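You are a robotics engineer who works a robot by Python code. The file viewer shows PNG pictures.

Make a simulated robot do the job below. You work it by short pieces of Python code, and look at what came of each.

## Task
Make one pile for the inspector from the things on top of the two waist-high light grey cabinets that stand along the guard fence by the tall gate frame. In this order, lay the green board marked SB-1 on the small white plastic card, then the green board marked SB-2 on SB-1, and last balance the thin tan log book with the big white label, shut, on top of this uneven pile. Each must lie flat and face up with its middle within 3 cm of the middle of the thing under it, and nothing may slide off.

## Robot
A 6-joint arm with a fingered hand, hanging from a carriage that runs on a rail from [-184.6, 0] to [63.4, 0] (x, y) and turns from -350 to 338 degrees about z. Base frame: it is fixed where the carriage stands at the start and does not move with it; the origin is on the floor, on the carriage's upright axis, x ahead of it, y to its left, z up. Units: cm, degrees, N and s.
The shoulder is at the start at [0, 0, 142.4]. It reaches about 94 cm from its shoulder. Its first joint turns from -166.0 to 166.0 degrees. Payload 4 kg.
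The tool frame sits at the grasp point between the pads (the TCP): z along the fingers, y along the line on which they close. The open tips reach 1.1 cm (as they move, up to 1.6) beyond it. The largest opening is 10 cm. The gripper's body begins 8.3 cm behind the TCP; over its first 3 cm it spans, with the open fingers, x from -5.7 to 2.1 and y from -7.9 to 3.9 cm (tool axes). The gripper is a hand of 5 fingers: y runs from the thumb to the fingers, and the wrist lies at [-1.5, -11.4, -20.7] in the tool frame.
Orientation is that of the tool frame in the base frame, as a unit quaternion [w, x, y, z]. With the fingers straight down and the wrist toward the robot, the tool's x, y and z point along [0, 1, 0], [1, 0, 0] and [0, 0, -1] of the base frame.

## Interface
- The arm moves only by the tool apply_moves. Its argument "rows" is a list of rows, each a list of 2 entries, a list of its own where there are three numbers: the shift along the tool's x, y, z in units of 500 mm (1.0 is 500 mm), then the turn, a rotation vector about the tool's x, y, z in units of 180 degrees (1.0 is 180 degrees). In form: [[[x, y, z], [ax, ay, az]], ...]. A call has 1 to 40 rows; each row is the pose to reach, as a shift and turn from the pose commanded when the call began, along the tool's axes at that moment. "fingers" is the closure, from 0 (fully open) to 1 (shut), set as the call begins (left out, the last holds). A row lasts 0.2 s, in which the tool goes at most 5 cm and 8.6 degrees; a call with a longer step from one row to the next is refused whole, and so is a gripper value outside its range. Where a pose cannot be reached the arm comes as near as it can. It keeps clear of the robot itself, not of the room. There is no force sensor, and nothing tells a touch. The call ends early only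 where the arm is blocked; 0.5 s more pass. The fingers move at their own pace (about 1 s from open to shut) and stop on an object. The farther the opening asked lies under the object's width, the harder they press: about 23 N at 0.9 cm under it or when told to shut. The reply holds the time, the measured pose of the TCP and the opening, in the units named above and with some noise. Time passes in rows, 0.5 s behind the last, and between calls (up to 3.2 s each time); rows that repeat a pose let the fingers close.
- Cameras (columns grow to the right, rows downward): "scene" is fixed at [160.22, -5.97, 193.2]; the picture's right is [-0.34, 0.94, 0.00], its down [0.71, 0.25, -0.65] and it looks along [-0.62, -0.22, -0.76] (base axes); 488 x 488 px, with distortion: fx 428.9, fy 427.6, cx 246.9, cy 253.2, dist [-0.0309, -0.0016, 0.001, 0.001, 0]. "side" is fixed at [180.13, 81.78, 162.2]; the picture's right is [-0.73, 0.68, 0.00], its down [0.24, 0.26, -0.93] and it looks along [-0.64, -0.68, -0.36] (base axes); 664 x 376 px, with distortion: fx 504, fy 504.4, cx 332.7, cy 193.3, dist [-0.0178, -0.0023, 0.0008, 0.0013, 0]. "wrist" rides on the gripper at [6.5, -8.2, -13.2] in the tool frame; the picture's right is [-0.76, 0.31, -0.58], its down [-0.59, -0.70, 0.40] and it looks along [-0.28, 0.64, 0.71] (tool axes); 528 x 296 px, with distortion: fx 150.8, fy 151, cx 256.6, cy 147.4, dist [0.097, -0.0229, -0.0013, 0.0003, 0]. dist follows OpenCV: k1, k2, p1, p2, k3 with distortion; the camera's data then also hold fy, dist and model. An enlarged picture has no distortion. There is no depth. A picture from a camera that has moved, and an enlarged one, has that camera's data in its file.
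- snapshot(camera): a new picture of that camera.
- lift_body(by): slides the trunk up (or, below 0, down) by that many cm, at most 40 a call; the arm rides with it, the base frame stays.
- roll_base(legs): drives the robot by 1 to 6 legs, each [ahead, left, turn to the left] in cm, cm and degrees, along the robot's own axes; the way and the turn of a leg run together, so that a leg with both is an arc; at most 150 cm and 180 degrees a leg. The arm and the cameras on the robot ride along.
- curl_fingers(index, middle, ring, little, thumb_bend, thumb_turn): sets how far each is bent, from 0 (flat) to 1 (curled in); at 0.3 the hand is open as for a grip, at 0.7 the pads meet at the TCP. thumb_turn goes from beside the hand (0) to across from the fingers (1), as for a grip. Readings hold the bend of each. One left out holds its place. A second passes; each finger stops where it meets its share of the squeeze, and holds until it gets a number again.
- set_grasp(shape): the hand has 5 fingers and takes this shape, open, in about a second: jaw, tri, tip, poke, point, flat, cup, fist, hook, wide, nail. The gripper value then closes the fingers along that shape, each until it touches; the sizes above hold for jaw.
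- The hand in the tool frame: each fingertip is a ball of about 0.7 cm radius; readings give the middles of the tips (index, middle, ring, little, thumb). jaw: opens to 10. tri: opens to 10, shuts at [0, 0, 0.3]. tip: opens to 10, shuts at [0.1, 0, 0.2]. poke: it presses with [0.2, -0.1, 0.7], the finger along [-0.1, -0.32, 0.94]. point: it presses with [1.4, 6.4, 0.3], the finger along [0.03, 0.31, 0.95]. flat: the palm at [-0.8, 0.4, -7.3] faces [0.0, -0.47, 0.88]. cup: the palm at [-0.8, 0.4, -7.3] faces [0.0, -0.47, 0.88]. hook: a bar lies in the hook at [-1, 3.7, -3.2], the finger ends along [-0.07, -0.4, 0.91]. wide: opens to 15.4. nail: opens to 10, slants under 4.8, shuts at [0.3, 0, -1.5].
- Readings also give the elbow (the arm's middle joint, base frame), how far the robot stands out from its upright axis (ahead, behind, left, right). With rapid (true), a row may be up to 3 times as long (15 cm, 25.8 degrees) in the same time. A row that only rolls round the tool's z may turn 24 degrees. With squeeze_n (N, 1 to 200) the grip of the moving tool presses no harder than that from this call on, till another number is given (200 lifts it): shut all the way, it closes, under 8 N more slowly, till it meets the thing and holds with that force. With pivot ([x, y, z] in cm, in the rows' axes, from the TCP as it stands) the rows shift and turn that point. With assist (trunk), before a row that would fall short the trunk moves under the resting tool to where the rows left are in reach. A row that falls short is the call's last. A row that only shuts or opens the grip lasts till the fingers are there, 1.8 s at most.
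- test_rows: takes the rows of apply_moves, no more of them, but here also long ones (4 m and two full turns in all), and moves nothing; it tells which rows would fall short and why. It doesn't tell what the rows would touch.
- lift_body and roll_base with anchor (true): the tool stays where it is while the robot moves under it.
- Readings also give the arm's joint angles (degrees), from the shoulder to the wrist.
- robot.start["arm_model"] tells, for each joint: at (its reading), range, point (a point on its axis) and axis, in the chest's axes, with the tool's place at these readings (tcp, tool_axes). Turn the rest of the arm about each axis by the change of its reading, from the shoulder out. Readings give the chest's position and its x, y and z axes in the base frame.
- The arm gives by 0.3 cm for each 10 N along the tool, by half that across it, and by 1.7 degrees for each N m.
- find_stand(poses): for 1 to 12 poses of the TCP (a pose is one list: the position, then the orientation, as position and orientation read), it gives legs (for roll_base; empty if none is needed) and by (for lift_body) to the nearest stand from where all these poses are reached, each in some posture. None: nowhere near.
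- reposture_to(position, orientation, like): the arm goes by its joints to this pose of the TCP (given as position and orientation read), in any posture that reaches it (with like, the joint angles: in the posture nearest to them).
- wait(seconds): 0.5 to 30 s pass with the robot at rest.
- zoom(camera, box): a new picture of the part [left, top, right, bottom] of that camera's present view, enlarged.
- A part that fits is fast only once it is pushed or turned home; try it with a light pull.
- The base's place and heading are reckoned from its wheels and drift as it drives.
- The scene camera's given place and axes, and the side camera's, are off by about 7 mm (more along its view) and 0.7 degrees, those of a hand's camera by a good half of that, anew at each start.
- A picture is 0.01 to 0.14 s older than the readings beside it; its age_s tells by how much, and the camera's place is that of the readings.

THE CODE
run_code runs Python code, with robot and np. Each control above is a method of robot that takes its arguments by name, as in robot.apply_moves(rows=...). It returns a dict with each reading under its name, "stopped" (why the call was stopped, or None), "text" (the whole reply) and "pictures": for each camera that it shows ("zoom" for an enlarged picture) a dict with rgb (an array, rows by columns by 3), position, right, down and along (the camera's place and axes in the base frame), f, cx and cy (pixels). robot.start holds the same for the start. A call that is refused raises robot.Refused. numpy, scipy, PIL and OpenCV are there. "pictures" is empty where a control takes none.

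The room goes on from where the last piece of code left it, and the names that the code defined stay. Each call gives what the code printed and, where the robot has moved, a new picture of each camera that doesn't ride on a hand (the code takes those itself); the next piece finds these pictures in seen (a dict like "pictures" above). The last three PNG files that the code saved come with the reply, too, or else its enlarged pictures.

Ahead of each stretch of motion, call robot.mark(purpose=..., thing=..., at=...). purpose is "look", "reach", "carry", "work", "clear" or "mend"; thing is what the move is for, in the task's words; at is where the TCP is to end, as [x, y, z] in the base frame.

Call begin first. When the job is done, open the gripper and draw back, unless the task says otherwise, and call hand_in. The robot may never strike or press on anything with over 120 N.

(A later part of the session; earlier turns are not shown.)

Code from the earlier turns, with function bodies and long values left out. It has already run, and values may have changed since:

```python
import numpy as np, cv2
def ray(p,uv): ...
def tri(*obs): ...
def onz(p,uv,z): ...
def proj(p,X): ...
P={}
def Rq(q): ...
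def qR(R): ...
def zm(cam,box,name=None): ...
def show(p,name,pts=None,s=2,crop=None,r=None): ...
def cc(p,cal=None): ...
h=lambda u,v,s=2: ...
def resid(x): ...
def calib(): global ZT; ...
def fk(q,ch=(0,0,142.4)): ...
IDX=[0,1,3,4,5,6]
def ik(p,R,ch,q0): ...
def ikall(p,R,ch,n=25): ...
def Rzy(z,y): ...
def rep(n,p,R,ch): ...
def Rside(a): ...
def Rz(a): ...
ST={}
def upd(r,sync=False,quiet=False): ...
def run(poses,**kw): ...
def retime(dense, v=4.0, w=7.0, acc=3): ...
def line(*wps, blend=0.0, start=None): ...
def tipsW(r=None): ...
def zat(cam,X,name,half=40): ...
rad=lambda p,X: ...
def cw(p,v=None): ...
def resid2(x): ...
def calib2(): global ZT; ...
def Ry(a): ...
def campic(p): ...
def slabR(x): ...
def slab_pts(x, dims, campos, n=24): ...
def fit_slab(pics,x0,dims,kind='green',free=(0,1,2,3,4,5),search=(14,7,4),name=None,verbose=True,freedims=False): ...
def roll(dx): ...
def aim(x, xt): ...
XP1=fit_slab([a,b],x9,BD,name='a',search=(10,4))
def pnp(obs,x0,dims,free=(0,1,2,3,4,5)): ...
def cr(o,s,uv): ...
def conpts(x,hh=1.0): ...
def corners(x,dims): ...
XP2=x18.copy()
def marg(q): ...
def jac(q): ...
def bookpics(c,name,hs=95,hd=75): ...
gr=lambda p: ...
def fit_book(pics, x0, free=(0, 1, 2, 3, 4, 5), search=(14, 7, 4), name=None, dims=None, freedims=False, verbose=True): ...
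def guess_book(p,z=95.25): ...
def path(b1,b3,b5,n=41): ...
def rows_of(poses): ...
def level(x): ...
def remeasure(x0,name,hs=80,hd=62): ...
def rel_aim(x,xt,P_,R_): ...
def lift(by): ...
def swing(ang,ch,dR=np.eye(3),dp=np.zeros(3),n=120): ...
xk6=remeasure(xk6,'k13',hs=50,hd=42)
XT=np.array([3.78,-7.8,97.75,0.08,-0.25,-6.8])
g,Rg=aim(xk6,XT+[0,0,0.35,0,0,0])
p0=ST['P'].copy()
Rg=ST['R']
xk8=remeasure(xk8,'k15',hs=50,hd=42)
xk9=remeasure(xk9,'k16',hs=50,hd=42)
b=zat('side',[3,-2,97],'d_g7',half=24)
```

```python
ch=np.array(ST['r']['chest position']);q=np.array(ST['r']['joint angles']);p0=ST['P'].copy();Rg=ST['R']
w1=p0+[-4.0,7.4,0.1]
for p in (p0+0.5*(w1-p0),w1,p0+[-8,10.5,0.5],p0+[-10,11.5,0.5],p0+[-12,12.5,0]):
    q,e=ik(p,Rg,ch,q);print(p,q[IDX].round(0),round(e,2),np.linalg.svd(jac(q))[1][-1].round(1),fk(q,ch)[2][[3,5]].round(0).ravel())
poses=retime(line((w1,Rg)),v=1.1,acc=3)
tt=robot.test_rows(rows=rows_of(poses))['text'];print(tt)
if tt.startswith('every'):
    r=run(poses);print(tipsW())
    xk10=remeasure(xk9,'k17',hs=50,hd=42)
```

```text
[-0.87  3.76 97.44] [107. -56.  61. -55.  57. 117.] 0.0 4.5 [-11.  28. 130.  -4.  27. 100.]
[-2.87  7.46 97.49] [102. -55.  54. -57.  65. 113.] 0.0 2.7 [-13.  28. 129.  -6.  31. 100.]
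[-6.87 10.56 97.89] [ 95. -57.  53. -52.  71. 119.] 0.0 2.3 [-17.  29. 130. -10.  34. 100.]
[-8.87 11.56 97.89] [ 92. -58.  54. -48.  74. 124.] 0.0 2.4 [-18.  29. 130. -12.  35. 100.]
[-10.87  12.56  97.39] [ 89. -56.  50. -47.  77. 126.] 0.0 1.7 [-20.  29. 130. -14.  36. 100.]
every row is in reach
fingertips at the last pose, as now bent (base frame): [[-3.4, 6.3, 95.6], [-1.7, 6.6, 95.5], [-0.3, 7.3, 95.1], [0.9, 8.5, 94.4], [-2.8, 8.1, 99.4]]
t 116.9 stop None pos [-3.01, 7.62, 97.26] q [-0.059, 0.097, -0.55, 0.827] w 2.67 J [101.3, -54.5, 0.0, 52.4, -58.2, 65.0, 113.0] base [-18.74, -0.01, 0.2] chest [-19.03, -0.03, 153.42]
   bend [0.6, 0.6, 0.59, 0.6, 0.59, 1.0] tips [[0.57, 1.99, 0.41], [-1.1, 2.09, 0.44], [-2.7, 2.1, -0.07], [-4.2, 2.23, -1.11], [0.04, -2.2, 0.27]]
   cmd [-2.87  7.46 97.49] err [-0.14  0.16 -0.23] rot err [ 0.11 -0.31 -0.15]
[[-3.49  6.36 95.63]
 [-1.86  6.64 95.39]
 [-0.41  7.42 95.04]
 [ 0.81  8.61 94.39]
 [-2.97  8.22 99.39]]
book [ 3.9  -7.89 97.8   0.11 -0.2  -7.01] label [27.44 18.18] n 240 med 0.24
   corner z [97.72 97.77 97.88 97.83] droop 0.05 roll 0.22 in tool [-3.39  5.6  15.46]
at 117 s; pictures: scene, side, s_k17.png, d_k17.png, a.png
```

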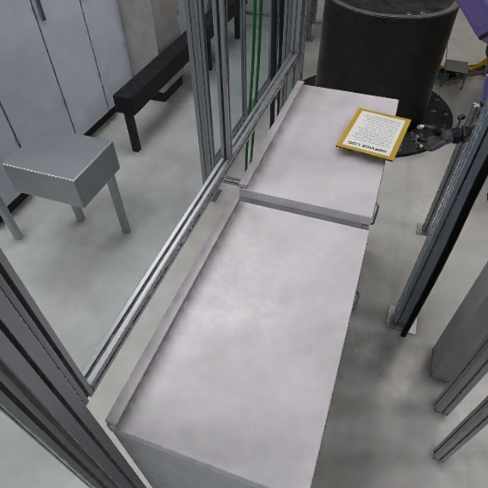

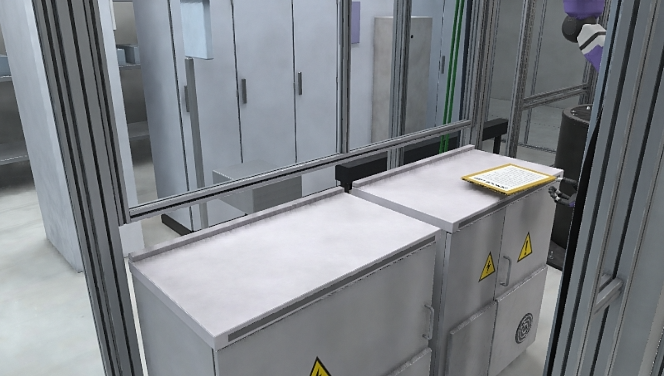

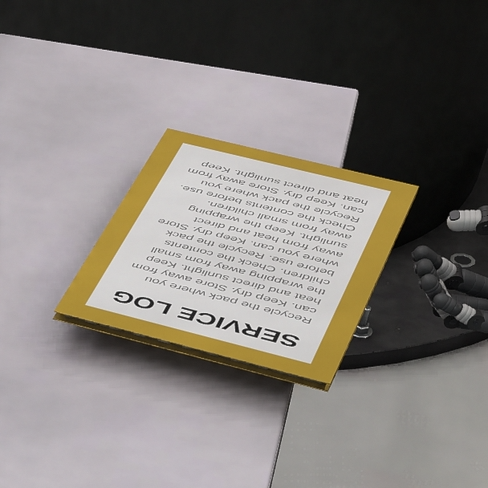

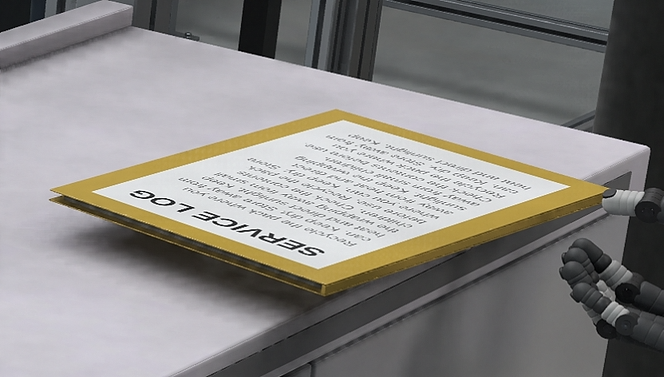

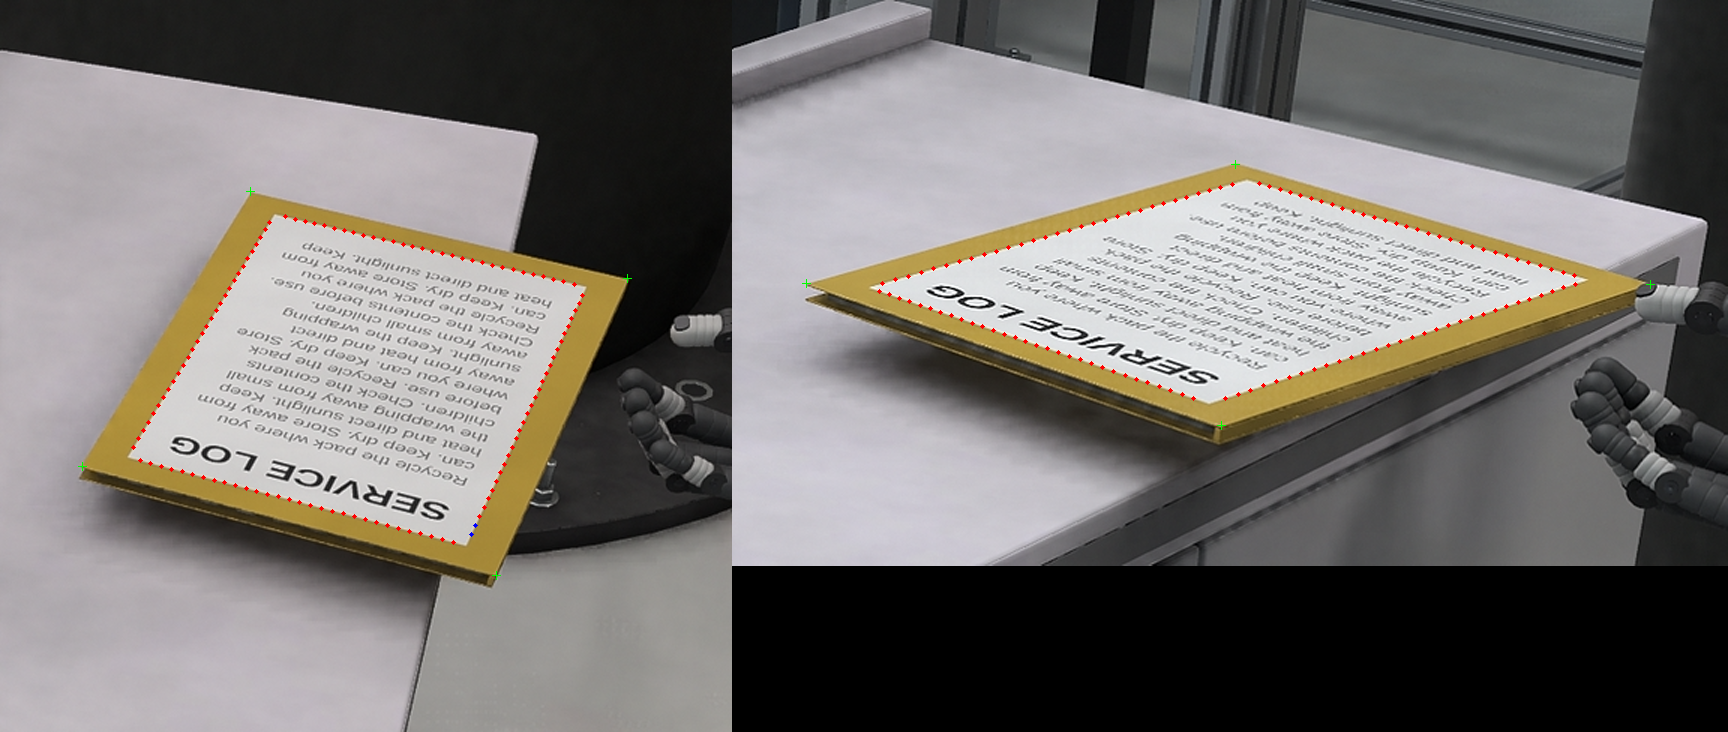

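```python
w2=np.array([-13.0,12.4,97.8])
robot.mark(purpose='clear',thing='tan log book',at=w2.tolist())
poses=retime(line((ST['P']+[-3,3,0.2],Rg),(w2,Rg),blend=1.5),v=2.4,acc=3)
tt=robot.test_rows(rows=rows_of(poses))['text'];print(tt)
if tt.startswith('every'):
    r=run(poses,fingers=0.0);print(tipsW())
xf=remeasure(xk10,'k18',hs=50,hd=42)
card=P['card'].mean(0)
print('SB-1 to card',np.linalg.norm(XP1[:2]-card[:2]).round(2),'SB-2 to SB-1',np.linalg.norm(XP2[:2]-XP1[:2]).round(2),'book to SB-2',np.linalg.norm(xf[:2]-XP2[:2]).round(2))
w=robot.snapshot(camera='wrist')['pictures']['wrist'];u,v=proj(cw(w),[4,-6,96.5])[0];print(u,v)
wz=zm('wrist',[max(0,u-90),max(0,v-50),min(528,u+90),min(296,v+50)]);show(wz,'c')
```

```text
every row is in reach
fingertips at the last pose, as now bent (base frame): [[-13.5, 11.2, 95.9], [-11.9, 11.6, 95.8], [-10.4, 12.2, 95.4], [-9.2, 13.4, 94.6], [-12.9, 13.0, 99.7]]
t 118.6 stop None pos [-12.99, 12.37, 97.48] q [-0.061, 0.097, -0.549, 0.828] w 10.01 J [87.4, -59.3, 0.0, 55.9, -34.7, 76.2, 138.4] base [-18.74, -0.01, 0.2] chest [-19.02, -0.04, 153.42]
   bend [0.3, 0.3, 0.29, 0.31, 0.27, 0.98] tips [[0.66, 5.63, 0.01], [-1.14, 5.77, 0.46], [-2.83, 5.76, 0.05], [-4.29, 5.32, -1.98], [0.05, -5.82, 0.37]]
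   cmd [-13.   12.4  97.8] err [ 0.01 -0.03 -0.32] rot err [-0.03 -0.46  0.04]
[[-13.66  10.03  92.36]
 [-11.81   9.94  92.23]
 [-10.25  10.67  91.93]
 [ -9.29  12.96  91.43]
 [-12.92  14.3  102.98]]
book [ 3.9  -7.89 97.8   0.11 -0.2  -7.01] label [27.44 18.18] n 240 med 0.24
   corner z [97.72 97.77 97.88 97.83] droop 0.05 roll 0.22 in tool [-12.25   7.68  22.1 ]
SB-1 to card 0.32 SB-2 to SB-1 0.27 book to SB-2 1.0
258.77040982799076 197.69981809022937
at 119 s; pictures: scene, side, d_k18.png, a.png, c.png
```

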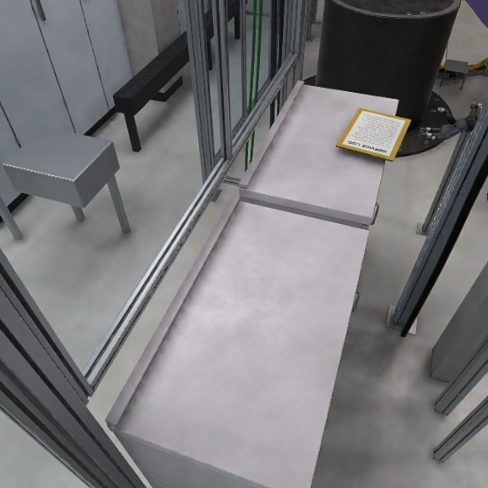

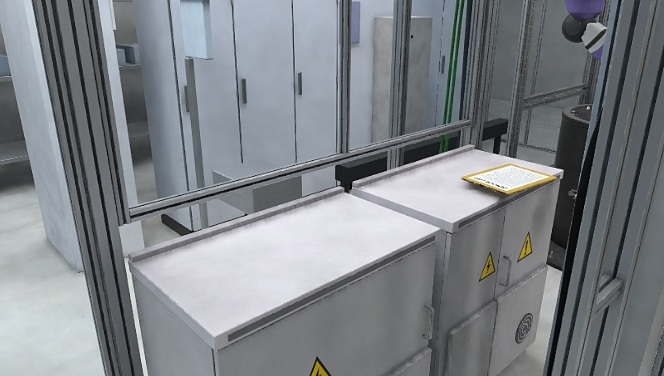

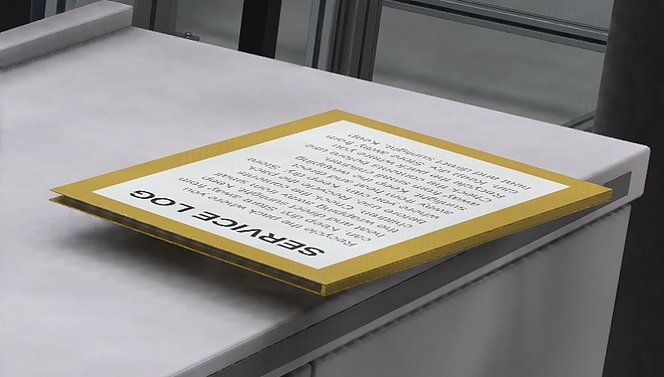

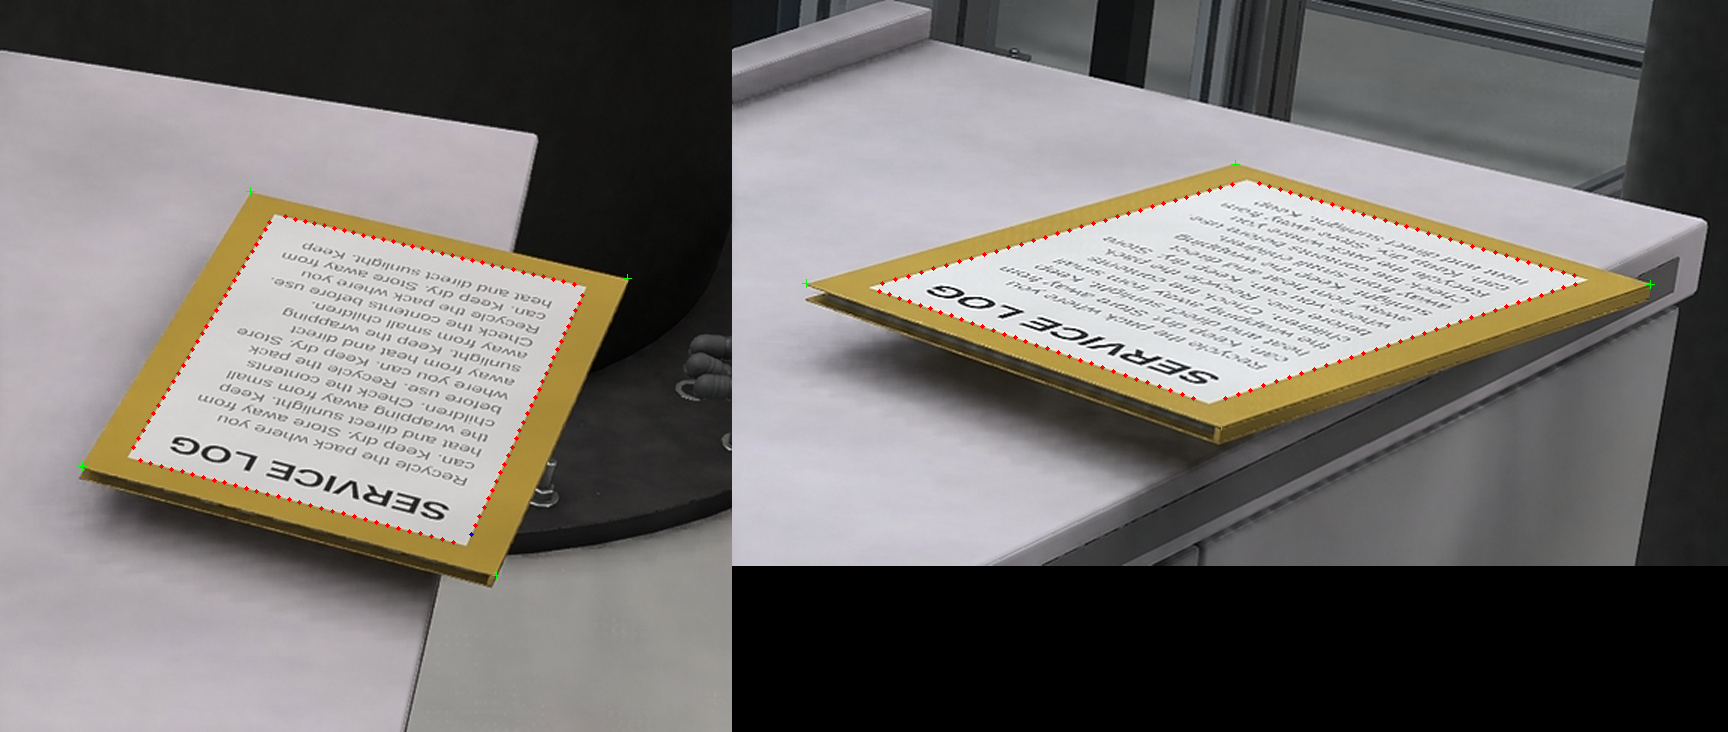

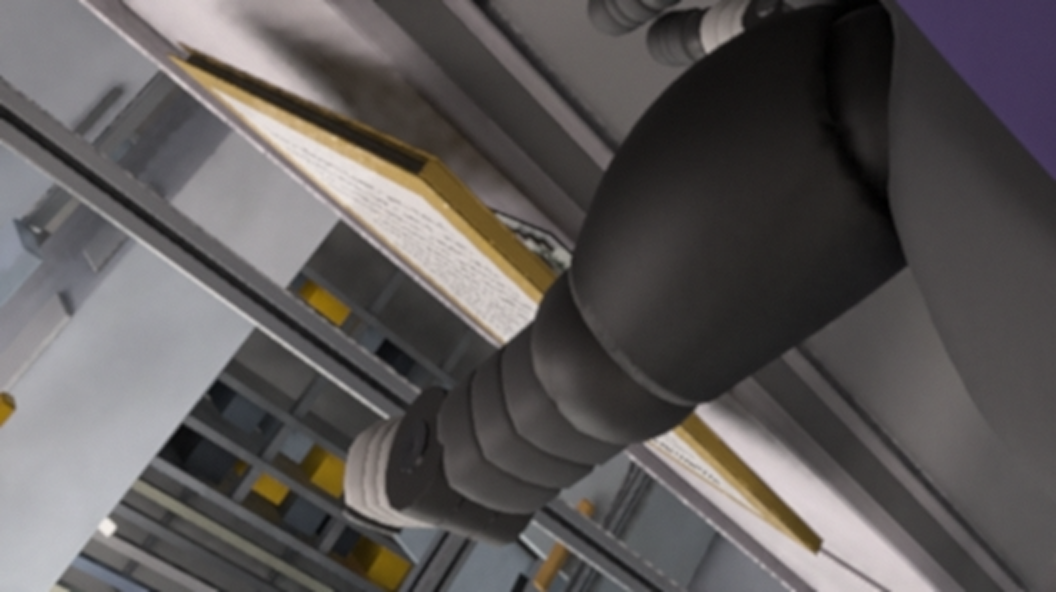

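Request:
hand_in()

```text
Handed in.
```

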